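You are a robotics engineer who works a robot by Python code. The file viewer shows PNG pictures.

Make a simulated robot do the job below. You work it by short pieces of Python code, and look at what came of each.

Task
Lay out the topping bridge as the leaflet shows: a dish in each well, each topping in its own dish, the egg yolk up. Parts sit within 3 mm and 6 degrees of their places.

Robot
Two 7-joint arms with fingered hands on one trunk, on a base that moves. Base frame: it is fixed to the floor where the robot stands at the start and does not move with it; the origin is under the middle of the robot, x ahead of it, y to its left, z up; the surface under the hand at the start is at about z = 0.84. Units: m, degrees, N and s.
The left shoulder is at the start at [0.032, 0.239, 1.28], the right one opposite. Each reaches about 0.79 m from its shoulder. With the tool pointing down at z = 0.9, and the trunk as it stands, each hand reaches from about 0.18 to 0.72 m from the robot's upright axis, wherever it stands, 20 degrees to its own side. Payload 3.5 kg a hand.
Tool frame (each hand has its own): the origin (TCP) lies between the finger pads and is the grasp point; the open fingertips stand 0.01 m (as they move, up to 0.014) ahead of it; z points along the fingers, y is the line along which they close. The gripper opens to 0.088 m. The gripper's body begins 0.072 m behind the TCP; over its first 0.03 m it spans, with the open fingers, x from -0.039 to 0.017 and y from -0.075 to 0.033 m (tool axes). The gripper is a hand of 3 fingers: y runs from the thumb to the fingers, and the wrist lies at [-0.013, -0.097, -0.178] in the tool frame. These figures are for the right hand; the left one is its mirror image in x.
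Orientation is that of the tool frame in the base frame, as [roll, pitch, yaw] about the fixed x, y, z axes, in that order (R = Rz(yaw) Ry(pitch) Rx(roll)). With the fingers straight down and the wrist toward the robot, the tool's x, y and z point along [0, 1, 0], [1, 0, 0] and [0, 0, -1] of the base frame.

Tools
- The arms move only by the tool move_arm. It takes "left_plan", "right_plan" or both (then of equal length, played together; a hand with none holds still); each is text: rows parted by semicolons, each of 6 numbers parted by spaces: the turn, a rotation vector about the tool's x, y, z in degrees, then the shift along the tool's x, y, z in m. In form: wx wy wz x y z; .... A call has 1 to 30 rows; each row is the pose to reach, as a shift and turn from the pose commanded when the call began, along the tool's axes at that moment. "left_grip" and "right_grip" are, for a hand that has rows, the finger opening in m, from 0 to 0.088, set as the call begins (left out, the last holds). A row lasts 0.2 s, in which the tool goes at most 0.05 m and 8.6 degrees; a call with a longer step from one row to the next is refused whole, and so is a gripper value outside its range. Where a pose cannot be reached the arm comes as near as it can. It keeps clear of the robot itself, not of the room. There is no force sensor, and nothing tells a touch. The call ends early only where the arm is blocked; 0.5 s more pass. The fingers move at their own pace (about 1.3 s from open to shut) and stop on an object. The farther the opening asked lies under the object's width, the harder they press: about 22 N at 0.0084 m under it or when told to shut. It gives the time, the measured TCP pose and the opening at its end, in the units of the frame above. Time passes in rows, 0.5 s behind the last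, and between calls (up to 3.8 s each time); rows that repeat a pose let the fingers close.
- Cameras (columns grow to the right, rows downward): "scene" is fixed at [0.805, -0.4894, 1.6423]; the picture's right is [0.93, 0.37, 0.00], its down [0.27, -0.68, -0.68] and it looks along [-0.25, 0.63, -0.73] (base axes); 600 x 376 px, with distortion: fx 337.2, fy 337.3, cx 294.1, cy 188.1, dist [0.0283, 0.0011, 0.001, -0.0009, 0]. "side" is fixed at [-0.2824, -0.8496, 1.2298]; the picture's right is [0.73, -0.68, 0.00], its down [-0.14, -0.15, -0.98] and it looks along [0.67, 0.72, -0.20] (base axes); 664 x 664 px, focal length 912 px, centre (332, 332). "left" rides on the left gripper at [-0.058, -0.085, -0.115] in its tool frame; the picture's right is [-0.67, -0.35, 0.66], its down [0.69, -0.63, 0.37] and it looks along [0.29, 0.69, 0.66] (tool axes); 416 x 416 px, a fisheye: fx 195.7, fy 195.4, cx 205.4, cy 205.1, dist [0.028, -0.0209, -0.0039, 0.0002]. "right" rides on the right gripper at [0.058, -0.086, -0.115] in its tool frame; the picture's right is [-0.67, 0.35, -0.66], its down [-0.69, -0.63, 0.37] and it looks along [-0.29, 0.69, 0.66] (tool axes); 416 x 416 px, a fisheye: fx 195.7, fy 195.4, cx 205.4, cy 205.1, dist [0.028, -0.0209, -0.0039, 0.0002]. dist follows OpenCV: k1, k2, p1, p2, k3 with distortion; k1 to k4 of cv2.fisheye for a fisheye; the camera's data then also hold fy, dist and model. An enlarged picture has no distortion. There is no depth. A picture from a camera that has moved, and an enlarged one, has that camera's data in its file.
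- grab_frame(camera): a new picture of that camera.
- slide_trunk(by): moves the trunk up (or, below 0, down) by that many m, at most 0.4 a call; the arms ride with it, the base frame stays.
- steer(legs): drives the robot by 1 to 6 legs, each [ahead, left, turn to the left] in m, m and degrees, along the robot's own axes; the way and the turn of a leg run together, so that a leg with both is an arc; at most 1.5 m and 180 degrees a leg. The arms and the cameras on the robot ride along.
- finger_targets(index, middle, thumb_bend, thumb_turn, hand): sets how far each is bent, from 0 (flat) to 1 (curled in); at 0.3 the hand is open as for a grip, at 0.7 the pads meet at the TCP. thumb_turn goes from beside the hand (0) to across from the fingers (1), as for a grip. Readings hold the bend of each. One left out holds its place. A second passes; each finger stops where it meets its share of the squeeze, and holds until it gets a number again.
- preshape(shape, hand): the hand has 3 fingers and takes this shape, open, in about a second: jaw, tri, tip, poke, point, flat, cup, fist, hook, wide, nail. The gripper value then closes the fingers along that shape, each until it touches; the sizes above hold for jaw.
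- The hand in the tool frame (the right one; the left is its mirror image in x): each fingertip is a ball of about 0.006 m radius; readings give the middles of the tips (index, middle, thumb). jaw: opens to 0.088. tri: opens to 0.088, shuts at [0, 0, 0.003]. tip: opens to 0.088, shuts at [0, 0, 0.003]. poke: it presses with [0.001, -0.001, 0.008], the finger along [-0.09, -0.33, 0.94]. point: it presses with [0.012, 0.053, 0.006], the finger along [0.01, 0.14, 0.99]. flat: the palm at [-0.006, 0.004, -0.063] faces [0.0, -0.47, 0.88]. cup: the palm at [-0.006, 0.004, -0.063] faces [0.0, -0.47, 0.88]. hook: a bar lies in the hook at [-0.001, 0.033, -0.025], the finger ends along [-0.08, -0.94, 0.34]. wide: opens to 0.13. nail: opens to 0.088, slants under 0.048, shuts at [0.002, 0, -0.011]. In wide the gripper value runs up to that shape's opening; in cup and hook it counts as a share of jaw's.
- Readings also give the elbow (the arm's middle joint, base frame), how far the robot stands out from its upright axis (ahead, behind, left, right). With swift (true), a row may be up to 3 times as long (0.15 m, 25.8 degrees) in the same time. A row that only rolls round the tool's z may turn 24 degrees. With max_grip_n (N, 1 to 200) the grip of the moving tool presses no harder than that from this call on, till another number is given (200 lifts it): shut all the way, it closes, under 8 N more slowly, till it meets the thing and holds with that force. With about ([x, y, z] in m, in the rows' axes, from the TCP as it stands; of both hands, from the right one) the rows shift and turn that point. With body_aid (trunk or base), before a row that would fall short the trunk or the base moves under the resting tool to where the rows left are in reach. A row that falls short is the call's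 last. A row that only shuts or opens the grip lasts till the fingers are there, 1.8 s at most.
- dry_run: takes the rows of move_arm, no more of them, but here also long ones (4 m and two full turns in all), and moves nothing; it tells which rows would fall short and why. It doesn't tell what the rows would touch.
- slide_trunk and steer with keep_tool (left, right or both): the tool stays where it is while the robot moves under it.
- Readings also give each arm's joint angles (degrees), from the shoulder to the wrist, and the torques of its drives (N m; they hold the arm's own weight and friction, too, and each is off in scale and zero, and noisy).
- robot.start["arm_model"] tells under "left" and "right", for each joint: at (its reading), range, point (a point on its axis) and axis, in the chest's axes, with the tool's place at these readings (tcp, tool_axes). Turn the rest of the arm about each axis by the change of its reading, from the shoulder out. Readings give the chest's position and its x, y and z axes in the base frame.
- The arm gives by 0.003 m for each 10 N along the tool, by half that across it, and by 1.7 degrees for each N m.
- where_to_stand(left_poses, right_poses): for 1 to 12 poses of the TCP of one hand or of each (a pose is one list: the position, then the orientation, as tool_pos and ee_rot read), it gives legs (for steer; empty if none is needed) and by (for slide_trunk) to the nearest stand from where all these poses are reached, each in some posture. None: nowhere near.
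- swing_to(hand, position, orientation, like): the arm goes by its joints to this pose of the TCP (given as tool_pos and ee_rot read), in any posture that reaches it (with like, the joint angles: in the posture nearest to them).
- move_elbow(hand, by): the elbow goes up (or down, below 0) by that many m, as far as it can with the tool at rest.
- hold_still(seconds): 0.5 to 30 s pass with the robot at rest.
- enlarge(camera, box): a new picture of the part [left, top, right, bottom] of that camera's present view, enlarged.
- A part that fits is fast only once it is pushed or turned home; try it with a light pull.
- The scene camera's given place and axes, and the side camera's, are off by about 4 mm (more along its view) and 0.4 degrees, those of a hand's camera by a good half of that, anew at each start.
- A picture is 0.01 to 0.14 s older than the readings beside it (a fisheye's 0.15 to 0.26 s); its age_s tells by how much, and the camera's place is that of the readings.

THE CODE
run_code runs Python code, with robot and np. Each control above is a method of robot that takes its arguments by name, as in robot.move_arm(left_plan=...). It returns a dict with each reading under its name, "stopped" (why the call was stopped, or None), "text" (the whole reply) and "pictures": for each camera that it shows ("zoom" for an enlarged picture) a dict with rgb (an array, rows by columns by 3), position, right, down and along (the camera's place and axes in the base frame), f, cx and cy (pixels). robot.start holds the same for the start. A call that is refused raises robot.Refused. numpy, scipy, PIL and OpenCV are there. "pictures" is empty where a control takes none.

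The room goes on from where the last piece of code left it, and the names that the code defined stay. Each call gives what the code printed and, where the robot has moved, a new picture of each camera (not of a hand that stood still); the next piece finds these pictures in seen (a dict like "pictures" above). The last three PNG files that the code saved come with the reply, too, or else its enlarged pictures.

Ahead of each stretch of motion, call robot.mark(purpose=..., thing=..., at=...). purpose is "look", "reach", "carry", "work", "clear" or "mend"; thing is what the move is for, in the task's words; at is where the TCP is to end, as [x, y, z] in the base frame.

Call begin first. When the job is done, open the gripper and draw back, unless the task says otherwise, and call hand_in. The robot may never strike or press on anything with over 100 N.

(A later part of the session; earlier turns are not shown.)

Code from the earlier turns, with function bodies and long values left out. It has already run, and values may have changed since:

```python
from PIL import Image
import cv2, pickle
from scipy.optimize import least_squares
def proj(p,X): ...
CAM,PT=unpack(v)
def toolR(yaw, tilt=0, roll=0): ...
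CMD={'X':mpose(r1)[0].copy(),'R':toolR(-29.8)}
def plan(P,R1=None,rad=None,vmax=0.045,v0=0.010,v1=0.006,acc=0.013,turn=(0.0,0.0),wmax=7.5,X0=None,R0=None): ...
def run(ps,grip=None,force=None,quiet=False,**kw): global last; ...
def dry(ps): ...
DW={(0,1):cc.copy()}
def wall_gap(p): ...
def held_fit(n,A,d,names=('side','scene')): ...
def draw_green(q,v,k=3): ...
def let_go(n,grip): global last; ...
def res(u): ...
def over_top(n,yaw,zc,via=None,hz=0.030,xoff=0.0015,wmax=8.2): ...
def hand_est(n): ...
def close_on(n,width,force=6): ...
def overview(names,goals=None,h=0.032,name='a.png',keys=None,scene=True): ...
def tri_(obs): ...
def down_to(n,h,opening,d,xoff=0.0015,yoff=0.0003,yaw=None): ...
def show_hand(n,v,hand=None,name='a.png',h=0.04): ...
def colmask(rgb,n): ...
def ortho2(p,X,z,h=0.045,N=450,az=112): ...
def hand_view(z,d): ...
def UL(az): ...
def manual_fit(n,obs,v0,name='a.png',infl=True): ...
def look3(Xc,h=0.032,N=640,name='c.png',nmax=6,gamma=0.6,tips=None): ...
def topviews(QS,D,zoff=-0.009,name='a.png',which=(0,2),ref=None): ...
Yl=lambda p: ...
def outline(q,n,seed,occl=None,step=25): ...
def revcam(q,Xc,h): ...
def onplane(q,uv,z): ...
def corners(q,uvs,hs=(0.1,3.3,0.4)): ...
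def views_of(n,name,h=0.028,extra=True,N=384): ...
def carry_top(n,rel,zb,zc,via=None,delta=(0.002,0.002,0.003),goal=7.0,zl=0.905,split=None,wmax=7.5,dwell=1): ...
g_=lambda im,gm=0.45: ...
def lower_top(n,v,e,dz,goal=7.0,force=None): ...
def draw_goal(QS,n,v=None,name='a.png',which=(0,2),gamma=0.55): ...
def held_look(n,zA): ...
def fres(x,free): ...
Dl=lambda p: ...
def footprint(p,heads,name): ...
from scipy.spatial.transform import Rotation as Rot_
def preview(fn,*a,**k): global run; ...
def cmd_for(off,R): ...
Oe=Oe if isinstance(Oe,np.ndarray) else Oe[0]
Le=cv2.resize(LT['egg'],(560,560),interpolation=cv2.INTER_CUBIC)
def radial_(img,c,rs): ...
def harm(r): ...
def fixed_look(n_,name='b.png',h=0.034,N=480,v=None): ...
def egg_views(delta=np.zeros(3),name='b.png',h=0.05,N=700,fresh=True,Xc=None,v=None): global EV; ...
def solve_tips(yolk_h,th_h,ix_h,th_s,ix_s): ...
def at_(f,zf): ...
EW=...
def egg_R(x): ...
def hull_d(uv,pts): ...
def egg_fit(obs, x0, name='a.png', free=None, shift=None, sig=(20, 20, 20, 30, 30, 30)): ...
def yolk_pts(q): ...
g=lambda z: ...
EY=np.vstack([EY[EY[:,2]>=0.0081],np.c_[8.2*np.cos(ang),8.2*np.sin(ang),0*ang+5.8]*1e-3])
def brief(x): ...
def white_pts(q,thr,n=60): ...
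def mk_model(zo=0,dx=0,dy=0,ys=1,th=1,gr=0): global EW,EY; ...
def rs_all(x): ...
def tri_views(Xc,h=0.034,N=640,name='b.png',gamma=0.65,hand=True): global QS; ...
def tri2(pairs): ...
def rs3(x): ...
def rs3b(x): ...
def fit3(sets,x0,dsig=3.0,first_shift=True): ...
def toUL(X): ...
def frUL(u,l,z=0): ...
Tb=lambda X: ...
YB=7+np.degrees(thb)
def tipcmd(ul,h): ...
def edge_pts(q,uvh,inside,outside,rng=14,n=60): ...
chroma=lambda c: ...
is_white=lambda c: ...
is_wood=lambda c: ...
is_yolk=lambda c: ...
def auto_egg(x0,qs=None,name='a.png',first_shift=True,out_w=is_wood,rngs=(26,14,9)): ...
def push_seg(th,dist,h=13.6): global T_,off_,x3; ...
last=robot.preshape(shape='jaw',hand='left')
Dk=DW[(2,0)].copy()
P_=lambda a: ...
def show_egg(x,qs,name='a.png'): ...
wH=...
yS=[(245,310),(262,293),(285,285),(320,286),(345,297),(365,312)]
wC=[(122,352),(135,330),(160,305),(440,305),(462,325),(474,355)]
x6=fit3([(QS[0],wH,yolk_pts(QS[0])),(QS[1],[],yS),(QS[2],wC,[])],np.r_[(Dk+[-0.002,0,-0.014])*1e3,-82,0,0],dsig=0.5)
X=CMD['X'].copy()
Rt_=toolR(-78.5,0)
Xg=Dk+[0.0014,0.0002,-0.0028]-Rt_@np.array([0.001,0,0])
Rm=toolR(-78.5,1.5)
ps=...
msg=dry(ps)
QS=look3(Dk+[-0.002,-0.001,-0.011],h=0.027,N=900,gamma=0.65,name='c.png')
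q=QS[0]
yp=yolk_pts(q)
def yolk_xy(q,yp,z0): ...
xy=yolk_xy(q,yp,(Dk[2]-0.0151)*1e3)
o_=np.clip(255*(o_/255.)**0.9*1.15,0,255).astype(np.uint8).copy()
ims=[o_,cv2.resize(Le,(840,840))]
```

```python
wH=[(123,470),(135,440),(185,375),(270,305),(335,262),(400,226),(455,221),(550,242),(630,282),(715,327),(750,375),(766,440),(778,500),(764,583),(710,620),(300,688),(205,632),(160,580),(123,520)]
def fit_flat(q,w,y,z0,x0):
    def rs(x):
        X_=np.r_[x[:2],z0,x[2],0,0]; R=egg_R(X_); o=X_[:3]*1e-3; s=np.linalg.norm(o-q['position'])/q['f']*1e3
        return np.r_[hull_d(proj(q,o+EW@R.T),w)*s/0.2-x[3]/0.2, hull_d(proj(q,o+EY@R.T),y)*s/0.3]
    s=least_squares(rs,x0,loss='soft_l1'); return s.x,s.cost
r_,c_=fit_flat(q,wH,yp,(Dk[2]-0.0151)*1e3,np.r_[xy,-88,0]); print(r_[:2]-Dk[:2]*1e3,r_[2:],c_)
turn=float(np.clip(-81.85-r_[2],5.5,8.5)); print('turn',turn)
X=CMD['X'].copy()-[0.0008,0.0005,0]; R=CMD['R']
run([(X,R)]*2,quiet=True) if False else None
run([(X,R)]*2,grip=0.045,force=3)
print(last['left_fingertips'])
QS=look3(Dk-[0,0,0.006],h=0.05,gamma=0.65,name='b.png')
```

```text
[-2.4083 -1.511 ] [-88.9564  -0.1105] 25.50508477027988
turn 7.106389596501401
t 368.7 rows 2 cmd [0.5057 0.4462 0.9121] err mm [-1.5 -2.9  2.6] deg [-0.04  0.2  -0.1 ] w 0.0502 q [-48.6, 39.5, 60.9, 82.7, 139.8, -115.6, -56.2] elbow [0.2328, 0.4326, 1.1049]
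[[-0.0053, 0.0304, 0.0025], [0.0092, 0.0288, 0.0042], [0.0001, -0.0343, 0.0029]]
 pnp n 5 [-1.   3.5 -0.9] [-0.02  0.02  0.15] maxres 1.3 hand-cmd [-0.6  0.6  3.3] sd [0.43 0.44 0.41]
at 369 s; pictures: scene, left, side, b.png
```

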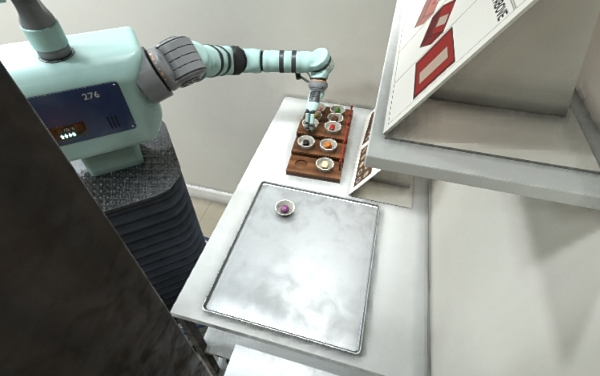

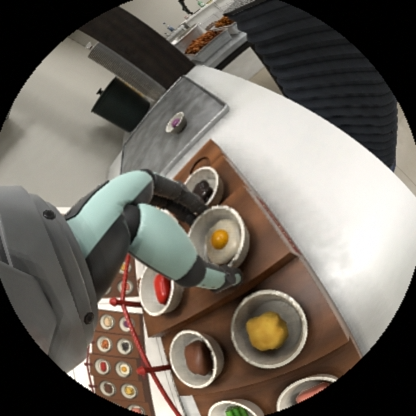

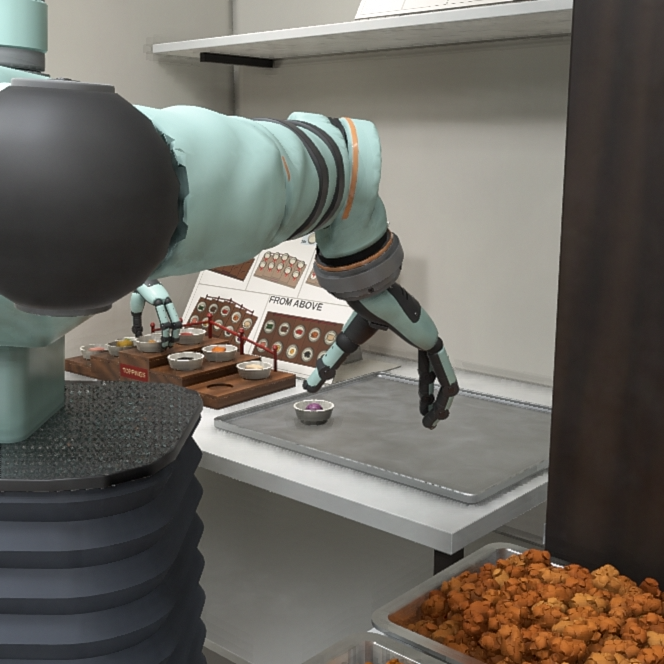

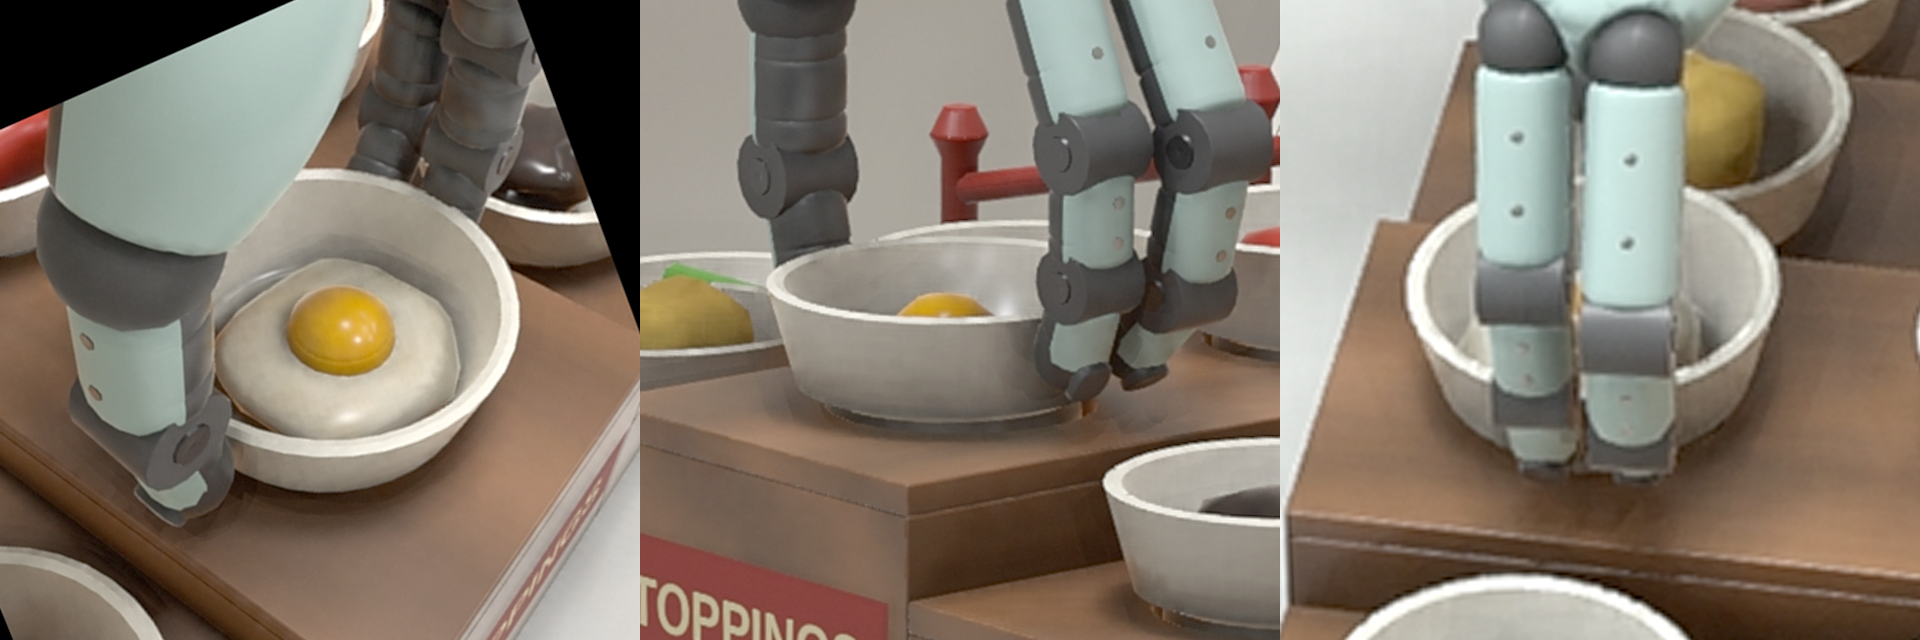

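```python
X=CMD['X'].copy(); R=CMD['R'].copy(); pc=np.array([0.001,-0.0005,0])
ps=[]
for f in (0.35,0.75,1.0):
    R_=Rot_.from_euler('z',7.3*f,degrees=True).as_matrix()@R; ps.append((X+R@pc-R_@pc+np.array([0.0012,0.0,-0.0004])*f,R_))
run(ps)
run([(CMD['X'].copy(),CMD['R'])]*2,grip=0.069)
QS=look3(Dk+[-0.002,-0.001,-0.011],h=0.033,N=900,gamma=0.65,name='c.png')
q=QS[0]; yp=yolk_pts(q)
Image.fromarray((255*(q['rgb']/255.)**0.8).astype(np.uint8)).save('a.png')
QS2=look3(Dk-[0,0,0.006],h=0.05,gamma=0.65,name='b.png')
```

```text
t 369.7 rows 3 cmd [0.507  0.4461 0.9117] err mm [-1.1 -3.1  1.6] deg [ 0.06  0.13 -0.  ] w 0.05 q [-48.1, 36.7, 63.0, 85.4, 136.1, -112.1, -51.5] elbow [0.226, 0.4237, 1.0934]
t 371.0 rows 2 cmd [0.507  0.4461 0.9117] err mm [-0.9 -2.7  1.4] deg [-0.03  0.09 -0.1 ] w 0.0693 q [-48.1, 36.7, 63.0, 85.2, 136.1, -112.1, -51.7] elbow [0.226, 0.4237, 1.0934]
 pnp n 5 [-1.2  3.5 -1.3] [-0.    0.03  0.05] maxres 1.5 hand-cmd [-1.1  0.4  2.4] sd [0.42 0.44 0.4 ]
 pnp n 5 [-1.2  3.5 -1.3] [0.   0.03 0.05] maxres 1.5 hand-cmd [-1.1  0.4  2.4] sd [0.42 0.44 0.4 ]
at 371 s; pictures: scene, left, side, a.png, b.png
```

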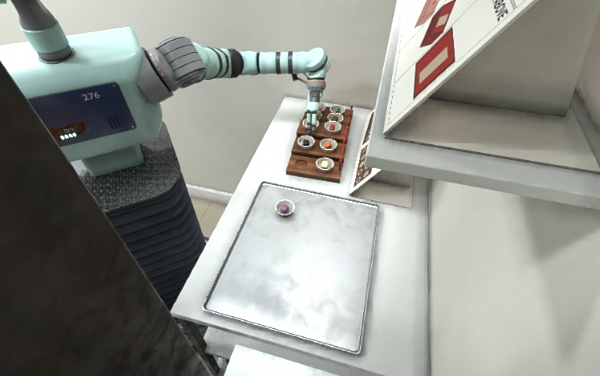

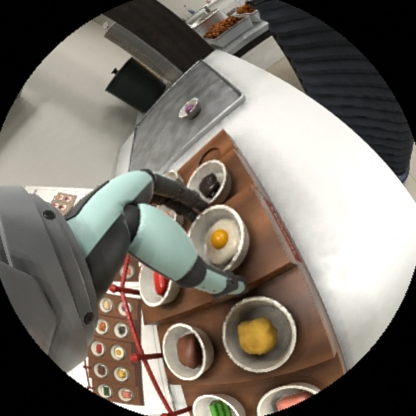

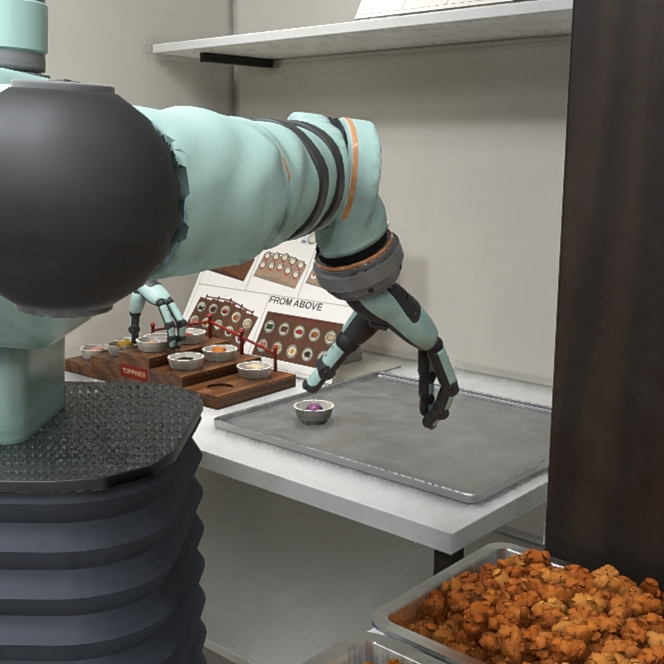

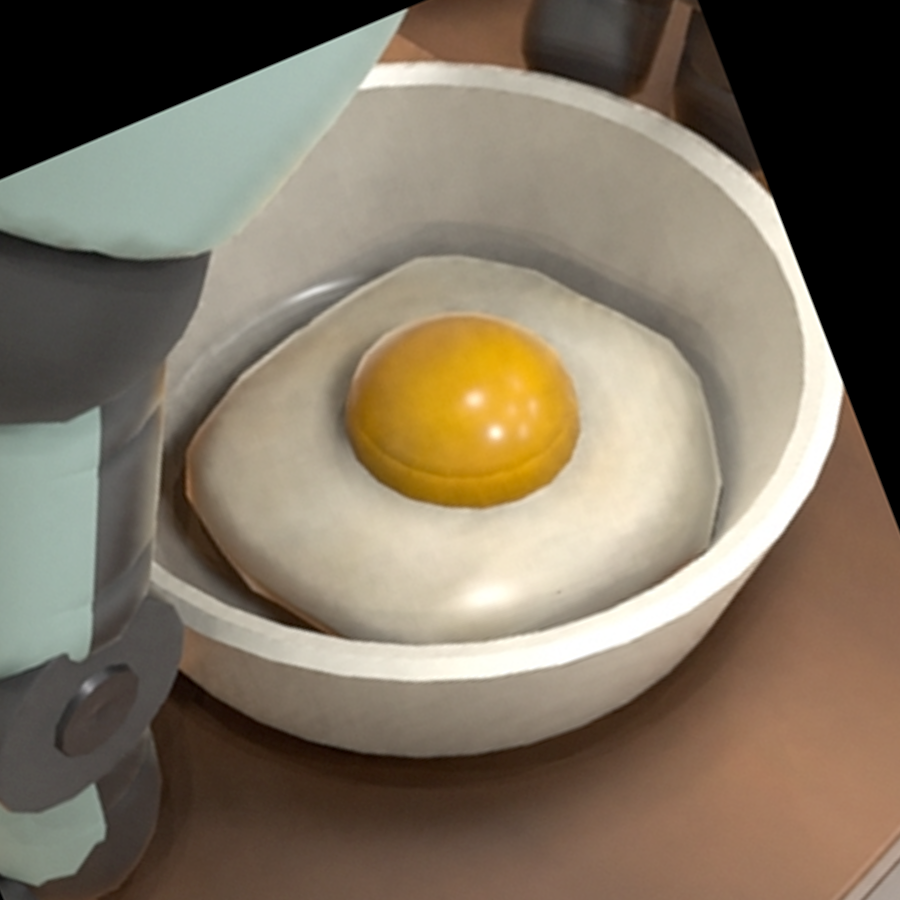

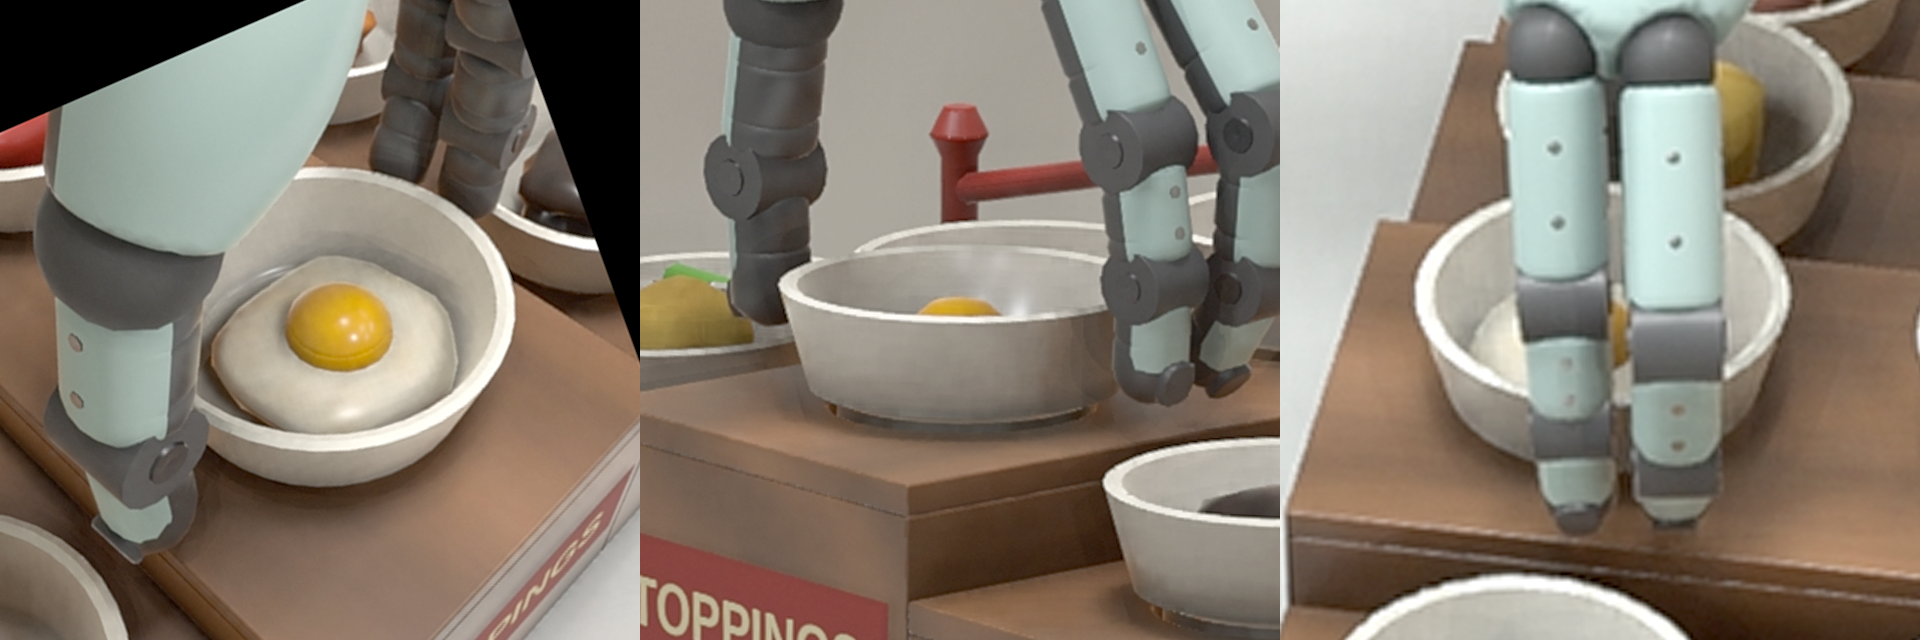

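```python
import inspect
Dk=DW[(2,0)]
print(Dk, PT[('w',(2,0))])
QS=look3(Dk-[0,0,0.008],h=0.034,N=800,name='c.png',gamma=0.7)
print([ (q_['position'].round(3), q_['mm']) for q_ in QS])
print(last['left_fingertips'], last['left_width'])
print(EW.shape,EY.shape,EW.min(0),EW.max(0),EY.min(0),EY.max(0))
```

```text
[0.5061 0.4467 0.9149] [0.506  0.4471 0.8952]
 pnp n 5 [-1.2  3.5 -1.2] [0.01 0.02 0.06] maxres 1.5 hand-cmd [-1.1  0.3  2.5] sd [0.42 0.45 0.41]
[(array([0.424, 0.51 , 1.027]), 0.085), (array([-0.281, -0.849,  1.23 ]), 0.085), (array([ 0.805, -0.484,  1.638]), 0.085)]
[[-0.0052, 0.0404, 0.0032], [0.0088, 0.0395, 0.0043], [0.0002, -0.0423, 0.0026]] 0.0693
(900, 3) (405, 3) [-0.0191 -0.0188  0.0002] [0.0186 0.0181 0.0045] [-0.0081 -0.0081  0.0059] [0.0081 0.0081 0.0126]
at 371 s; pictures: none, as the robot has not moved
```

View c.png

```text
The path c.png is not an absolute path, it should start with `/`. Maybe you meant /c.png?
```

```python
import os; print(os.getcwd())
Image.open('c.png').save('d.png')
```

```text
/workdir/runs/start0
at 371 s; pictures: none, as the robot has not moved
```

View /workdir/runs/start0/c.png

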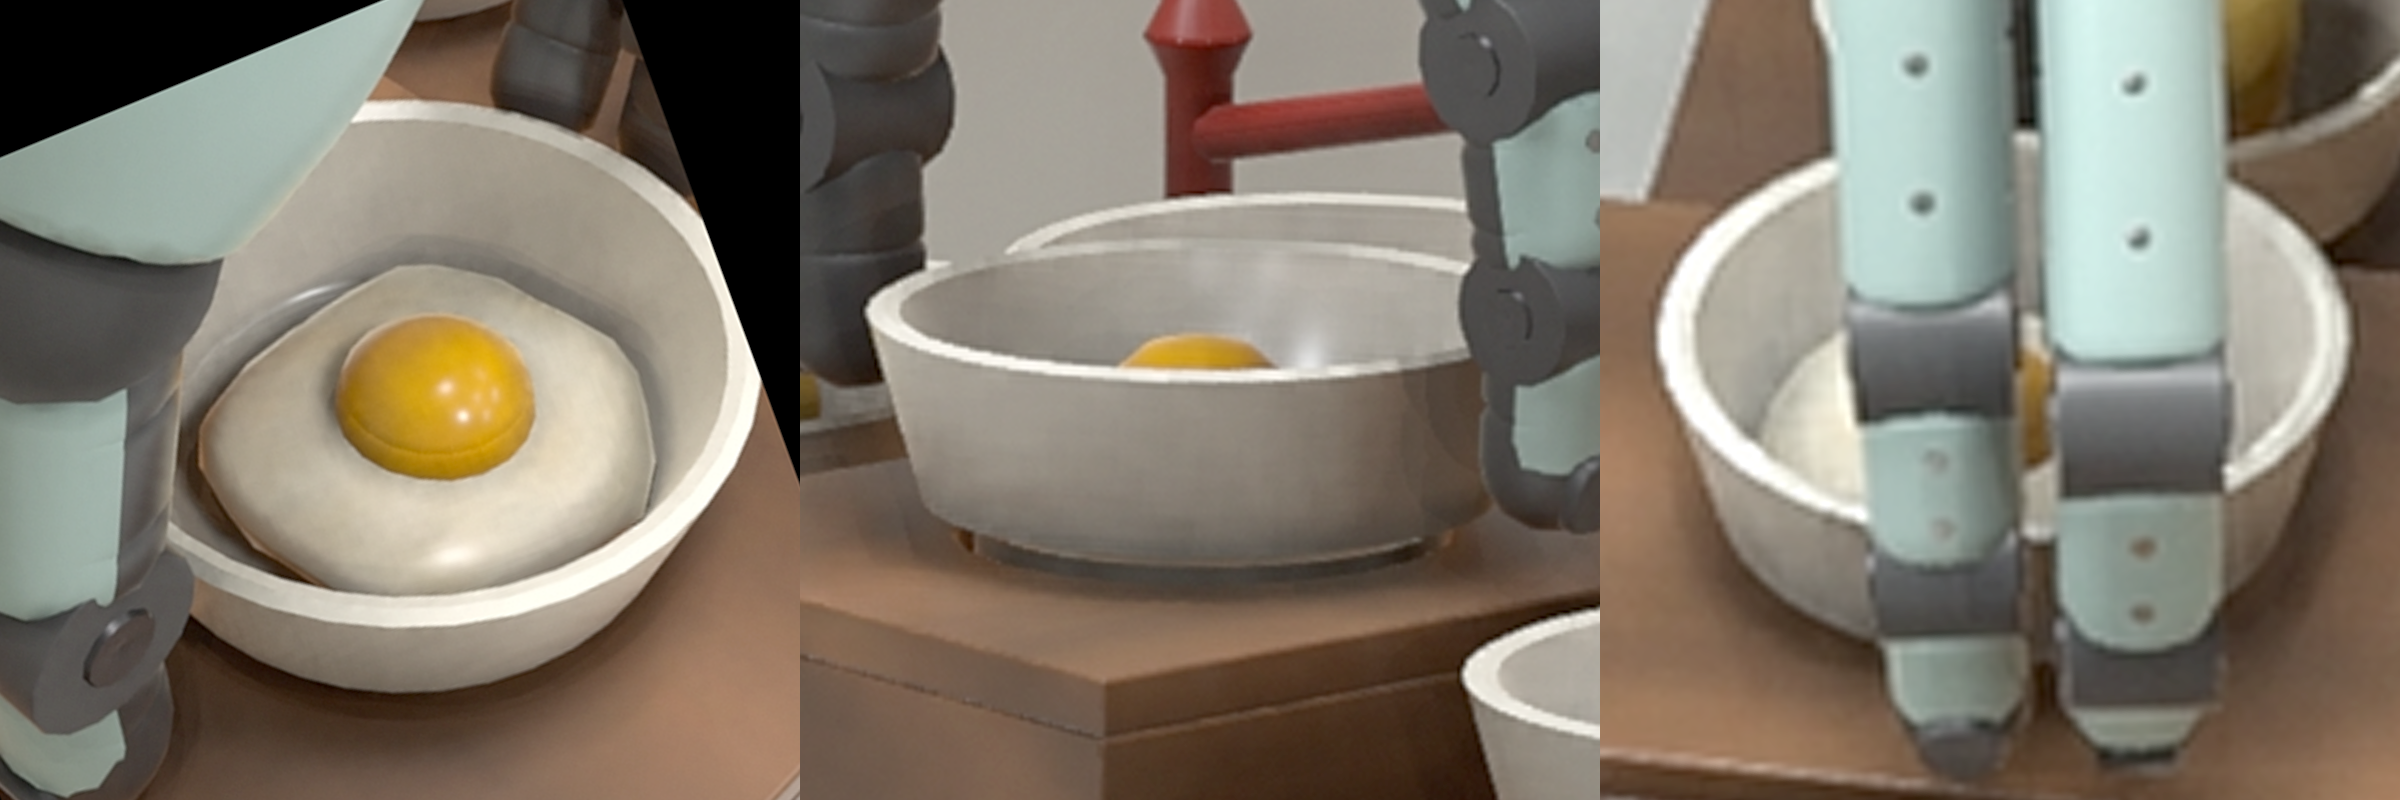

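```python
q=QS[0]
wH=np.array([(200,458),(209,410),(245,372),(290,330),(340,295),(390,268),(432,264),(480,273),(530,298),(580,323),(612,342),(641,375),(648,420),(655,462),(648,510),(250,545),(215,500),(300,578)],float)
yp=yolk_pts(q)
for dz in (-0.0151,-0.0141,-0.0161):
    x_,c_=fit_flat(q,wH,yp,(Dk[2]+dz)*1e3,[Dk[0]*1e3-2,Dk[1]*1e3-2,-81,0]); print(dz,x_.round(2),round(c_,1),(x_[:2]-Dk[:2]*1e3).round(2))
x_,c_=fit_flat(q,wH,yp,(Dk[2]-0.0151)*1e3,[Dk[0]*1e3-2,Dk[1]*1e3-2,-81,0])
im=(255*(q['rgb']/255.)**0.7).astype(np.uint8).copy()
th=np.radians(np.arange(0,360,5))
for r_,col in ((0.0264,(255,0,255)),(0.0245,(0,255,0))):
  for u_ in proj(q,Dk+r_*np.c_[np.cos(th),np.sin(th),0*th]): cv2.circle(im,tuple(int(round(x)) for x in u_),1,col,-1)
X_=np.r_[x_[:2],(Dk[2]-0.0151)*1e3,x_[2],0,0]; R=egg_R(X_)
for M_ in (EW,EY): cv2.polylines(im,[cv2.convexHull(proj(q,X_[:3]*1e-3+M_@R.T).round().astype(np.int32))],True,(0,200,255),1)
Image.fromarray(im).resize((1200,1200),Image.LANCZOS).save('a.png')
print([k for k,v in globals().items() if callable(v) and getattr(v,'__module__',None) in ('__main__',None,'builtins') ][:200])
```

```text
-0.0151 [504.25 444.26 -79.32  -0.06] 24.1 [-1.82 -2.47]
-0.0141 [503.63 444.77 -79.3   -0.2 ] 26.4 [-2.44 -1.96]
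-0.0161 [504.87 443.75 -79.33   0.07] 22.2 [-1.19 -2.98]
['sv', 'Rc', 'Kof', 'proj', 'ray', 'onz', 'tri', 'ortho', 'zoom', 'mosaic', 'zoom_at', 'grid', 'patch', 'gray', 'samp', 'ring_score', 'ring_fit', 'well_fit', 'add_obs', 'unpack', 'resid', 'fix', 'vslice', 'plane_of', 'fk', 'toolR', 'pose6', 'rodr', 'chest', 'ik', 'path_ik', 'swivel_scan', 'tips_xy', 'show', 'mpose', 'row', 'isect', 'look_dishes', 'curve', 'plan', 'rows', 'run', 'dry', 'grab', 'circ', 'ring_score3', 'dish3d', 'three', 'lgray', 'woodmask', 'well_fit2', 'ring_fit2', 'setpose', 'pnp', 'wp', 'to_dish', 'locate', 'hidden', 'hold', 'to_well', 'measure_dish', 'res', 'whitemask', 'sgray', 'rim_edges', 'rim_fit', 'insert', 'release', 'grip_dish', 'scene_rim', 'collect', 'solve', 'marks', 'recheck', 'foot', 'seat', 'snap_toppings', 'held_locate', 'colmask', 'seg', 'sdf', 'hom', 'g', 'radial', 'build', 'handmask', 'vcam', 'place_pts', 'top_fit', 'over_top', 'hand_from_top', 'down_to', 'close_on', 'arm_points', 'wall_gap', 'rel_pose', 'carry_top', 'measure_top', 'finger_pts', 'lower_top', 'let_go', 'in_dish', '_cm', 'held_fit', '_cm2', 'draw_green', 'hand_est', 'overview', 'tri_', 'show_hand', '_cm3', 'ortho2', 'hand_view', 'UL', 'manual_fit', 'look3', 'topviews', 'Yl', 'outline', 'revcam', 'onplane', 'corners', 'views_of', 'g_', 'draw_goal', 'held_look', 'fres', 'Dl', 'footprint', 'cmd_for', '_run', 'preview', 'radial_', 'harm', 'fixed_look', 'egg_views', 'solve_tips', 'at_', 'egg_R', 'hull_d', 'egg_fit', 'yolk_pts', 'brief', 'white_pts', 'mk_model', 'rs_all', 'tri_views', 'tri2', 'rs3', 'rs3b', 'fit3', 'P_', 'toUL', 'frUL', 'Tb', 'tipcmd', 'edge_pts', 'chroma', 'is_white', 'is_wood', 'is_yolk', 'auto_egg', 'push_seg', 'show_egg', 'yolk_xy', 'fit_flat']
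at 371 s; pictures: a.png
```

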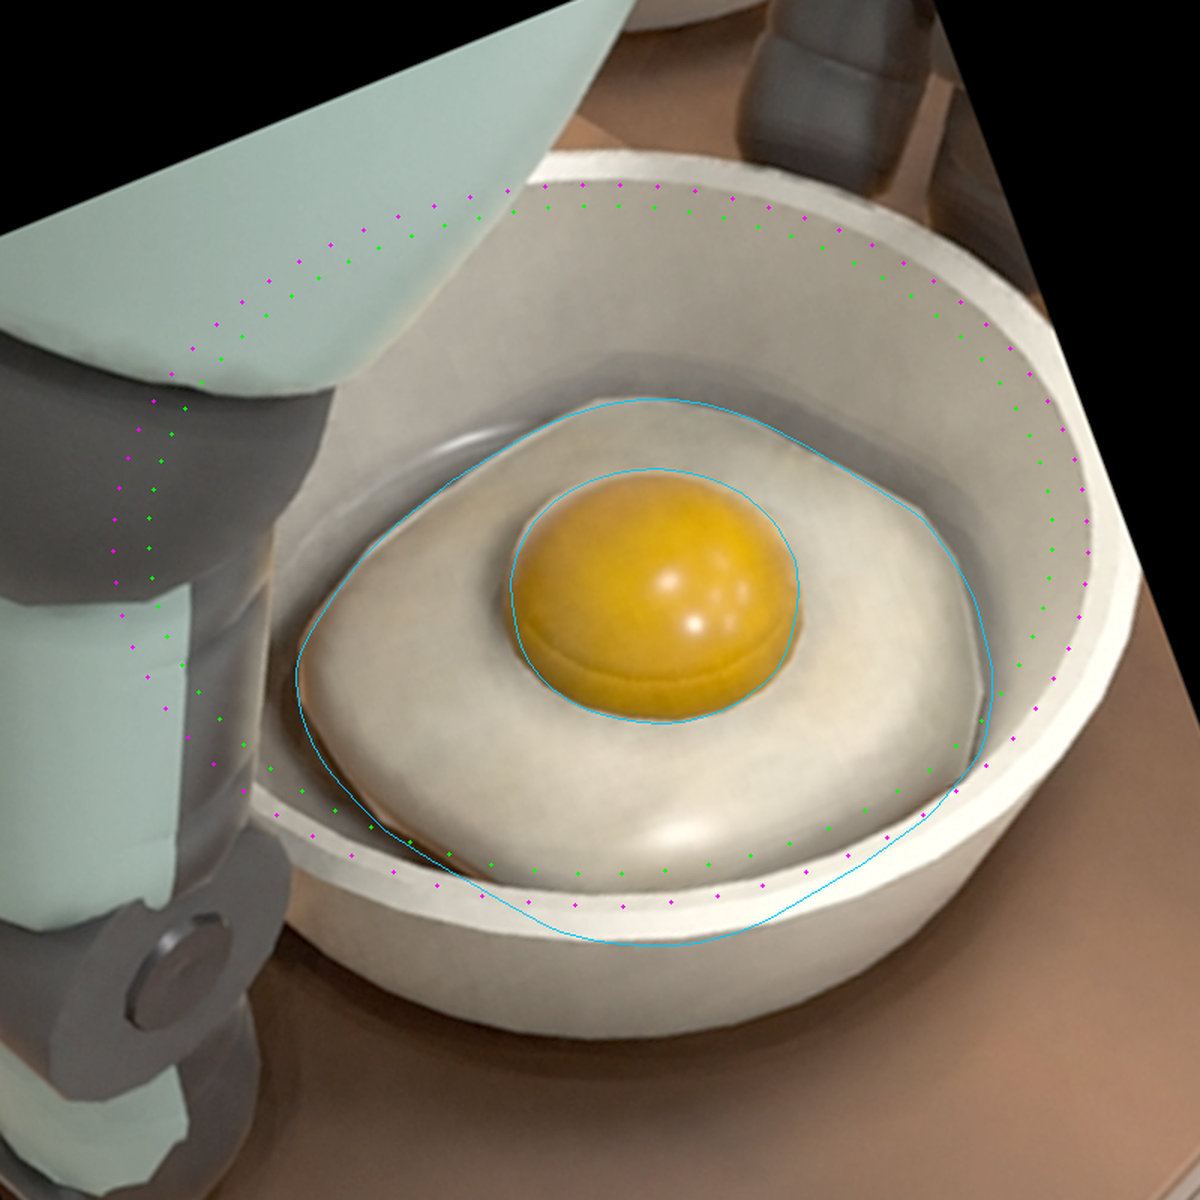

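```python
Ey=x_[:2]*1e-3
tgt=np.array([0.5063,0.4467])
dn=(tgt-Ey); print(dn*1e3, np.degrees(np.arctan2(dn[1],dn[0]))); dn/=np.linalg.norm(dn)
tth=np.array(last['left_fingertips'][2]); R0=CMD['R']
def thumb_cmd(xy,z): return np.r_[xy,z+0.001]-R0@tth
Xh=thumb_cmd(Ey-0.0148*dn,0.9160); print(Xh)
X0=CMD['X']
ps=plan([np.r_[X0[:2],0.938],np.r_[Xh[:2],0.938],Xh],rad=[0.008,0.008],vmax=0.025,v0=0.006,v1=0.003,acc=0.008)
for X,R in ps: print(X.round(4))
print(dry(ps))
```

```text
[2.051  2.4361] 49.905537806891935
[0.5082 0.3928 0.9196]
[0.507  0.4461 0.9199]
[0.507  0.4454 0.9341]
[0.5074 0.4267 0.938 ]
[0.5078 0.4071 0.938 ]
[0.5081 0.3937 0.9344]
[0.5082 0.3928 0.9246]
[0.5082 0.3928 0.9196]
every row is in reach
at 371 s; pictures: scene, side
```

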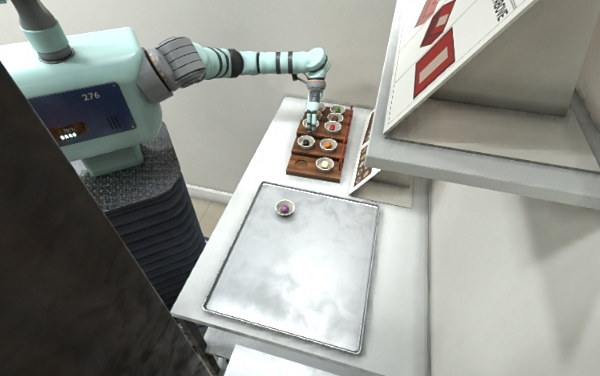

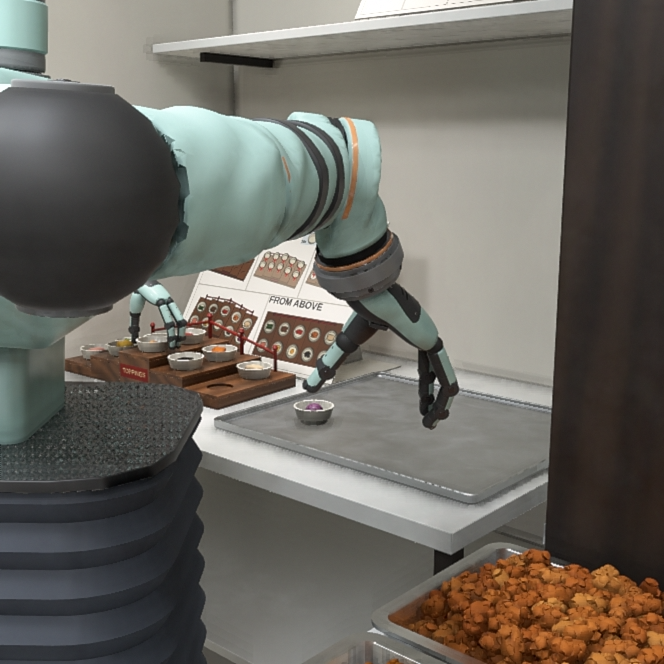

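```python
robot.mark(purpose='mend',thing='the egg, to centre it in its dish',at=Xh.tolist())
r=run(ps)
```

```text
t 372.8 rows 7 cmd [0.5082 0.3928 0.9196] err mm [-0.7 -2.7  1.6] deg [-0.06  0.19 -0.1 ] w 0.0693 q [-49.2, 33.8, 60.7, 98.5, 132.6, -106.0, -45.0] elbow [0.2052, 0.4211, 1.0896]
at 373 s; pictures: scene, left, side
```

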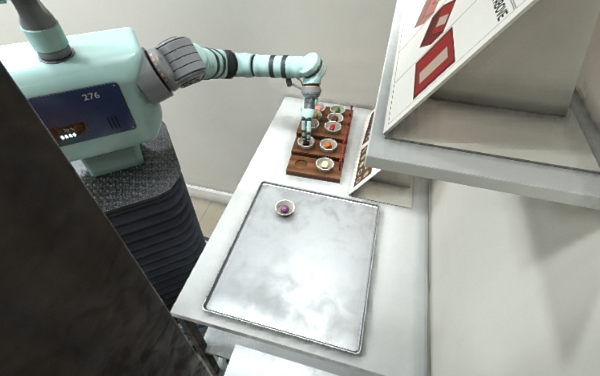

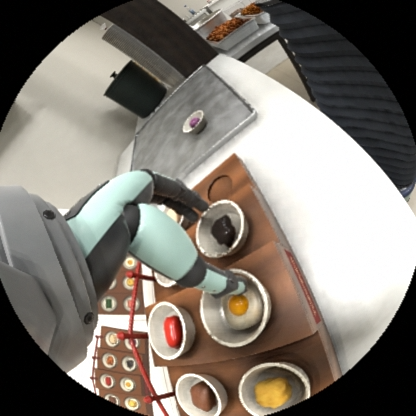

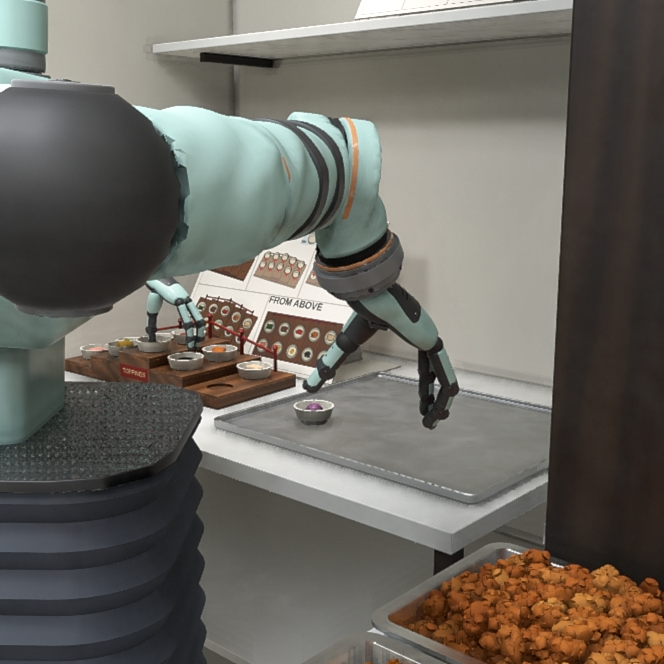

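```python
Tm=tri_views(Dk-[0.003,0.003,0.003],h=0.034,N=700,name='b.png')
print(Tm, CMD['X']+CMD['R']@np.array(last['left_fingertips'][2]))
```

```text
[[0.5155 0.3502 0.918 ]
 [0.5285 0.3555 0.9169]
 [0.4943 0.4286 0.9181]] [0.4949 0.4313 0.9165]
at 373 s; pictures: none, as the robot has not moved
```

View /workdir/runs/start0/b.png

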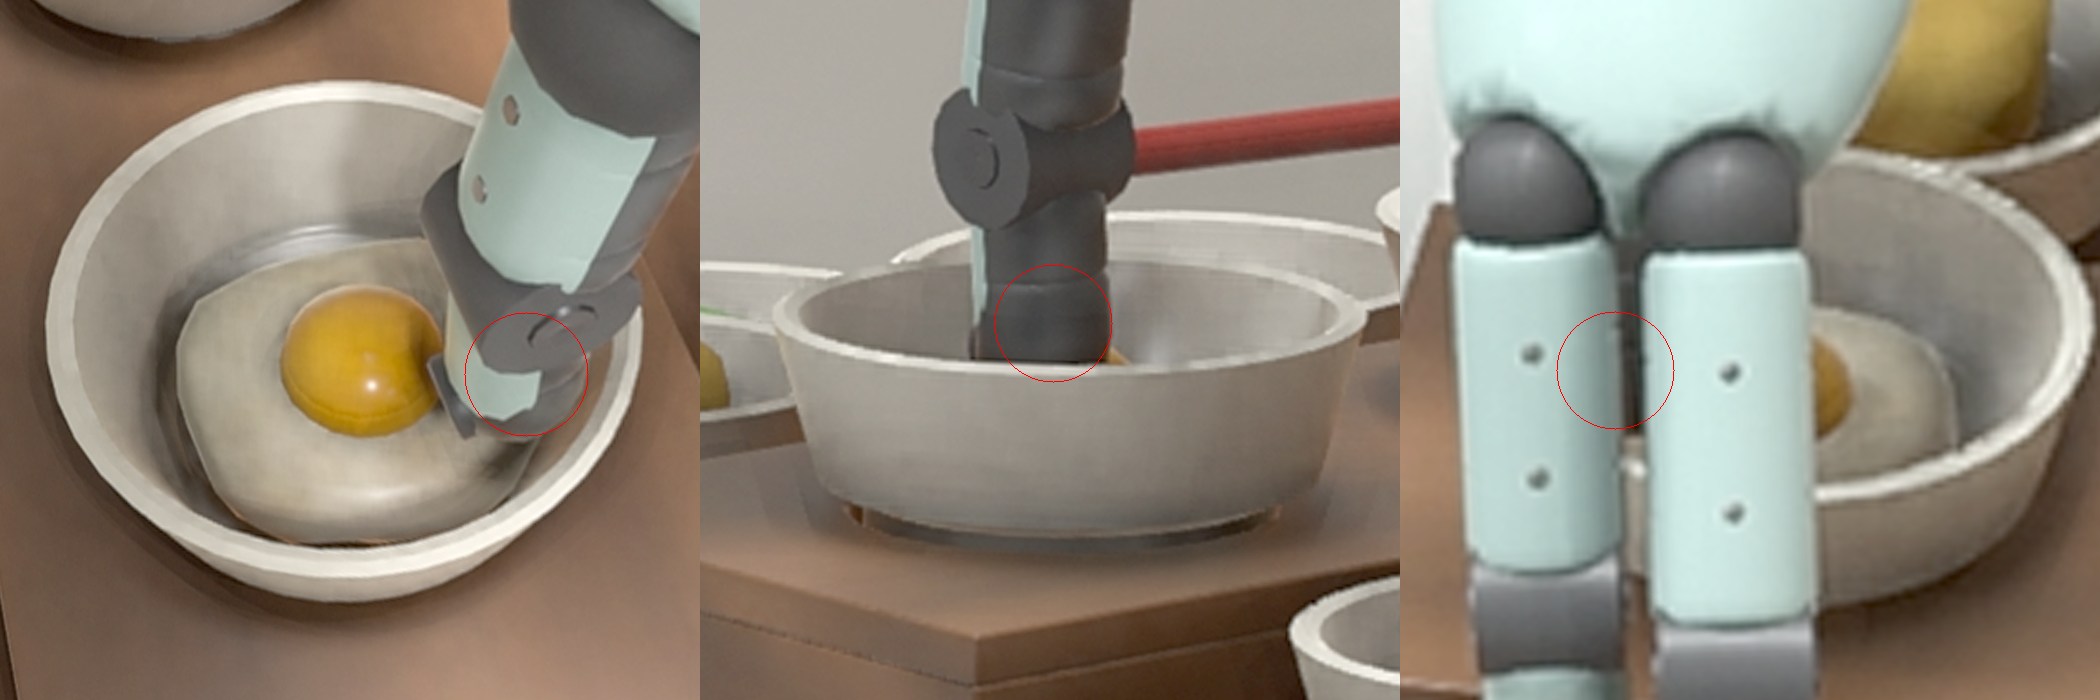

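```python
QS=look3(Dk-[0.003,0.003,0.006],h=0.030,N=900,name='c.png',gamma=0.7,nmax=7)
q=QS[0]
print(last['left_fingertips'])
yp=yolk_pts(q)
im=(255*(q['rgb']/255.)**0.7).astype(np.uint8).copy()
for u_ in proj(q,Dk+0.0264*np.c_[np.cos(th),np.sin(th),0*th]): cv2.circle(im,tuple(int(round(x)) for x in u_),1,(255,0,255),-1)
X_=np.r_[x_[:2],(Dk[2]-0.0151)*1e3,x_[2],0,0]; R=egg_R(X_)
for M_ in (EW,EY): cv2.polylines(im,[cv2.convexHull(proj(q,X_[:3]*1e-3+M_@R.T).round().astype(np.int32))],True,(0,200,255),1)
Tc=CMD['X']+CMD['R']@np.array(last['left_fingertips'][2])-[0,0,0.001]
u_=proj(q,Tc[None])[0]; cv2.circle(im,(int(u_[0]),int(u_[1])),int(q['f']*0.0057/np.linalg.norm(Tc-q['position'])),(255,0,0),1)
for d_,col in (([0.01,0,0],(255,0,0)),([0,0.01,0],(0,255,0)),([0,0,0.01],(0,0,255))):
    a_=proj(q,np.array([Dk-[0,0,0.005],Dk-[0,0,0.005]+d_])); cv2.line(im,tuple(a_[0].astype(int)),tuple(a_[1].astype(int)),col,1)
Image.fromarray(im).save('a.png')
```

```text
pnp n 5 [-1.2  2.5  1.6] [-0.07  0.02 -0.02] maxres 1.7 hand-cmd [-1.5  0.3  3.8] sd [0.41 0.54 0.38]
[[-0.0052, 0.0404, 0.0032], [0.0088, 0.0395, 0.0043], [-0.0001, -0.0407, 0.0031]]
at 373 s; pictures: a.png
```

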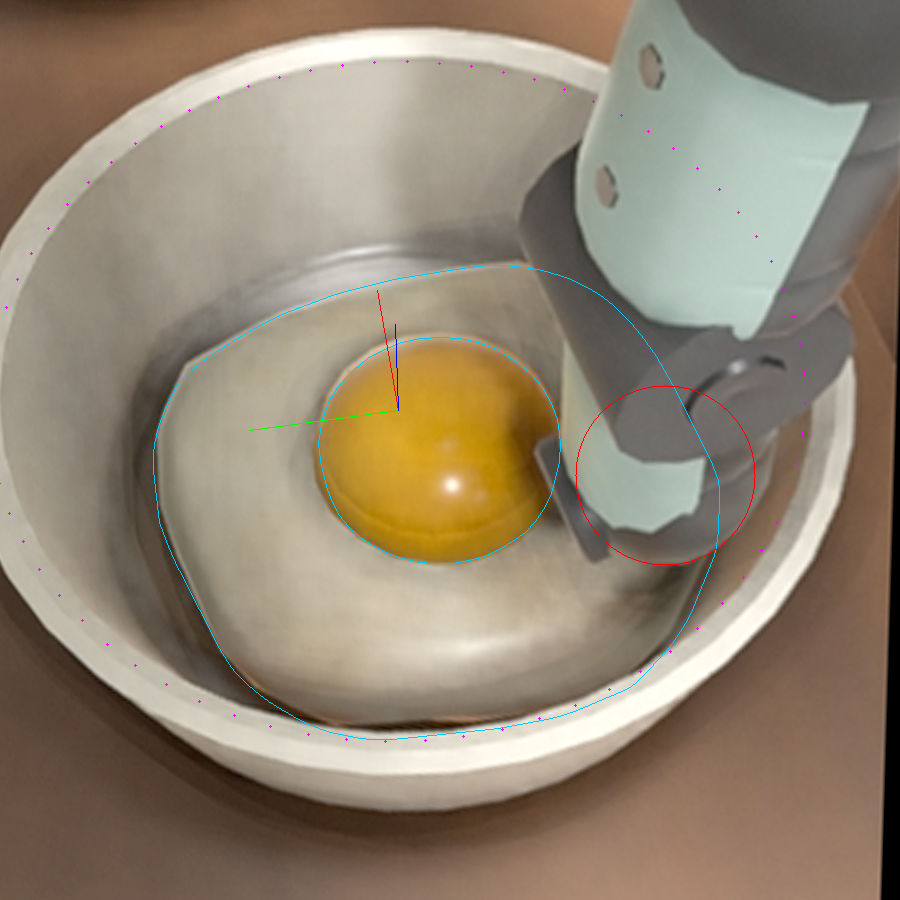

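```python
def on_(q,uv,z):
    d_=np.array(q['along'])+np.array(q['right'])*(uv[0]-q['cx'])/q['f']+np.array(q['down'])*(uv[1]-q['cy'])/q['f']; return q['position']+d_*(z-q['position'][2])/d_[2]
for z in (0.909,0.911,0.913):
    a_=on_(q,(537,452),z); b_=on_(q,(597,561),z); d_=Ey-a_[:2]
    print(z,a_.round(4),b_.round(4),np.linalg.norm(a_-b_).round(4),'to yolk',(np.linalg.norm(d_)*1e3).round(1),np.degrees(np.arctan2(d_[1],d_[0])).round(0))
print(Tc)
Image.fromarray(np.hstack([(255*(q_['rgb']/255.)**0.6).astype(np.uint8) for q_ in QS[1:]])).save('a.png')
```

```text
0.909 [0.5019 0.4381 0.909 ] [0.4931 0.4357 0.909 ] 0.0091 to yolk 6.6 69.0
0.911 [0.5007 0.4383 0.911 ] [0.492 0.436 0.911] 0.0089 to yolk 6.9 59.0
0.913 [0.4995 0.4386 0.913 ] [0.491  0.4364 0.913 ] 0.0088 to yolk 7.4 50.0
[0.4949 0.4313 0.9155]
at 373 s; pictures: a.png
```

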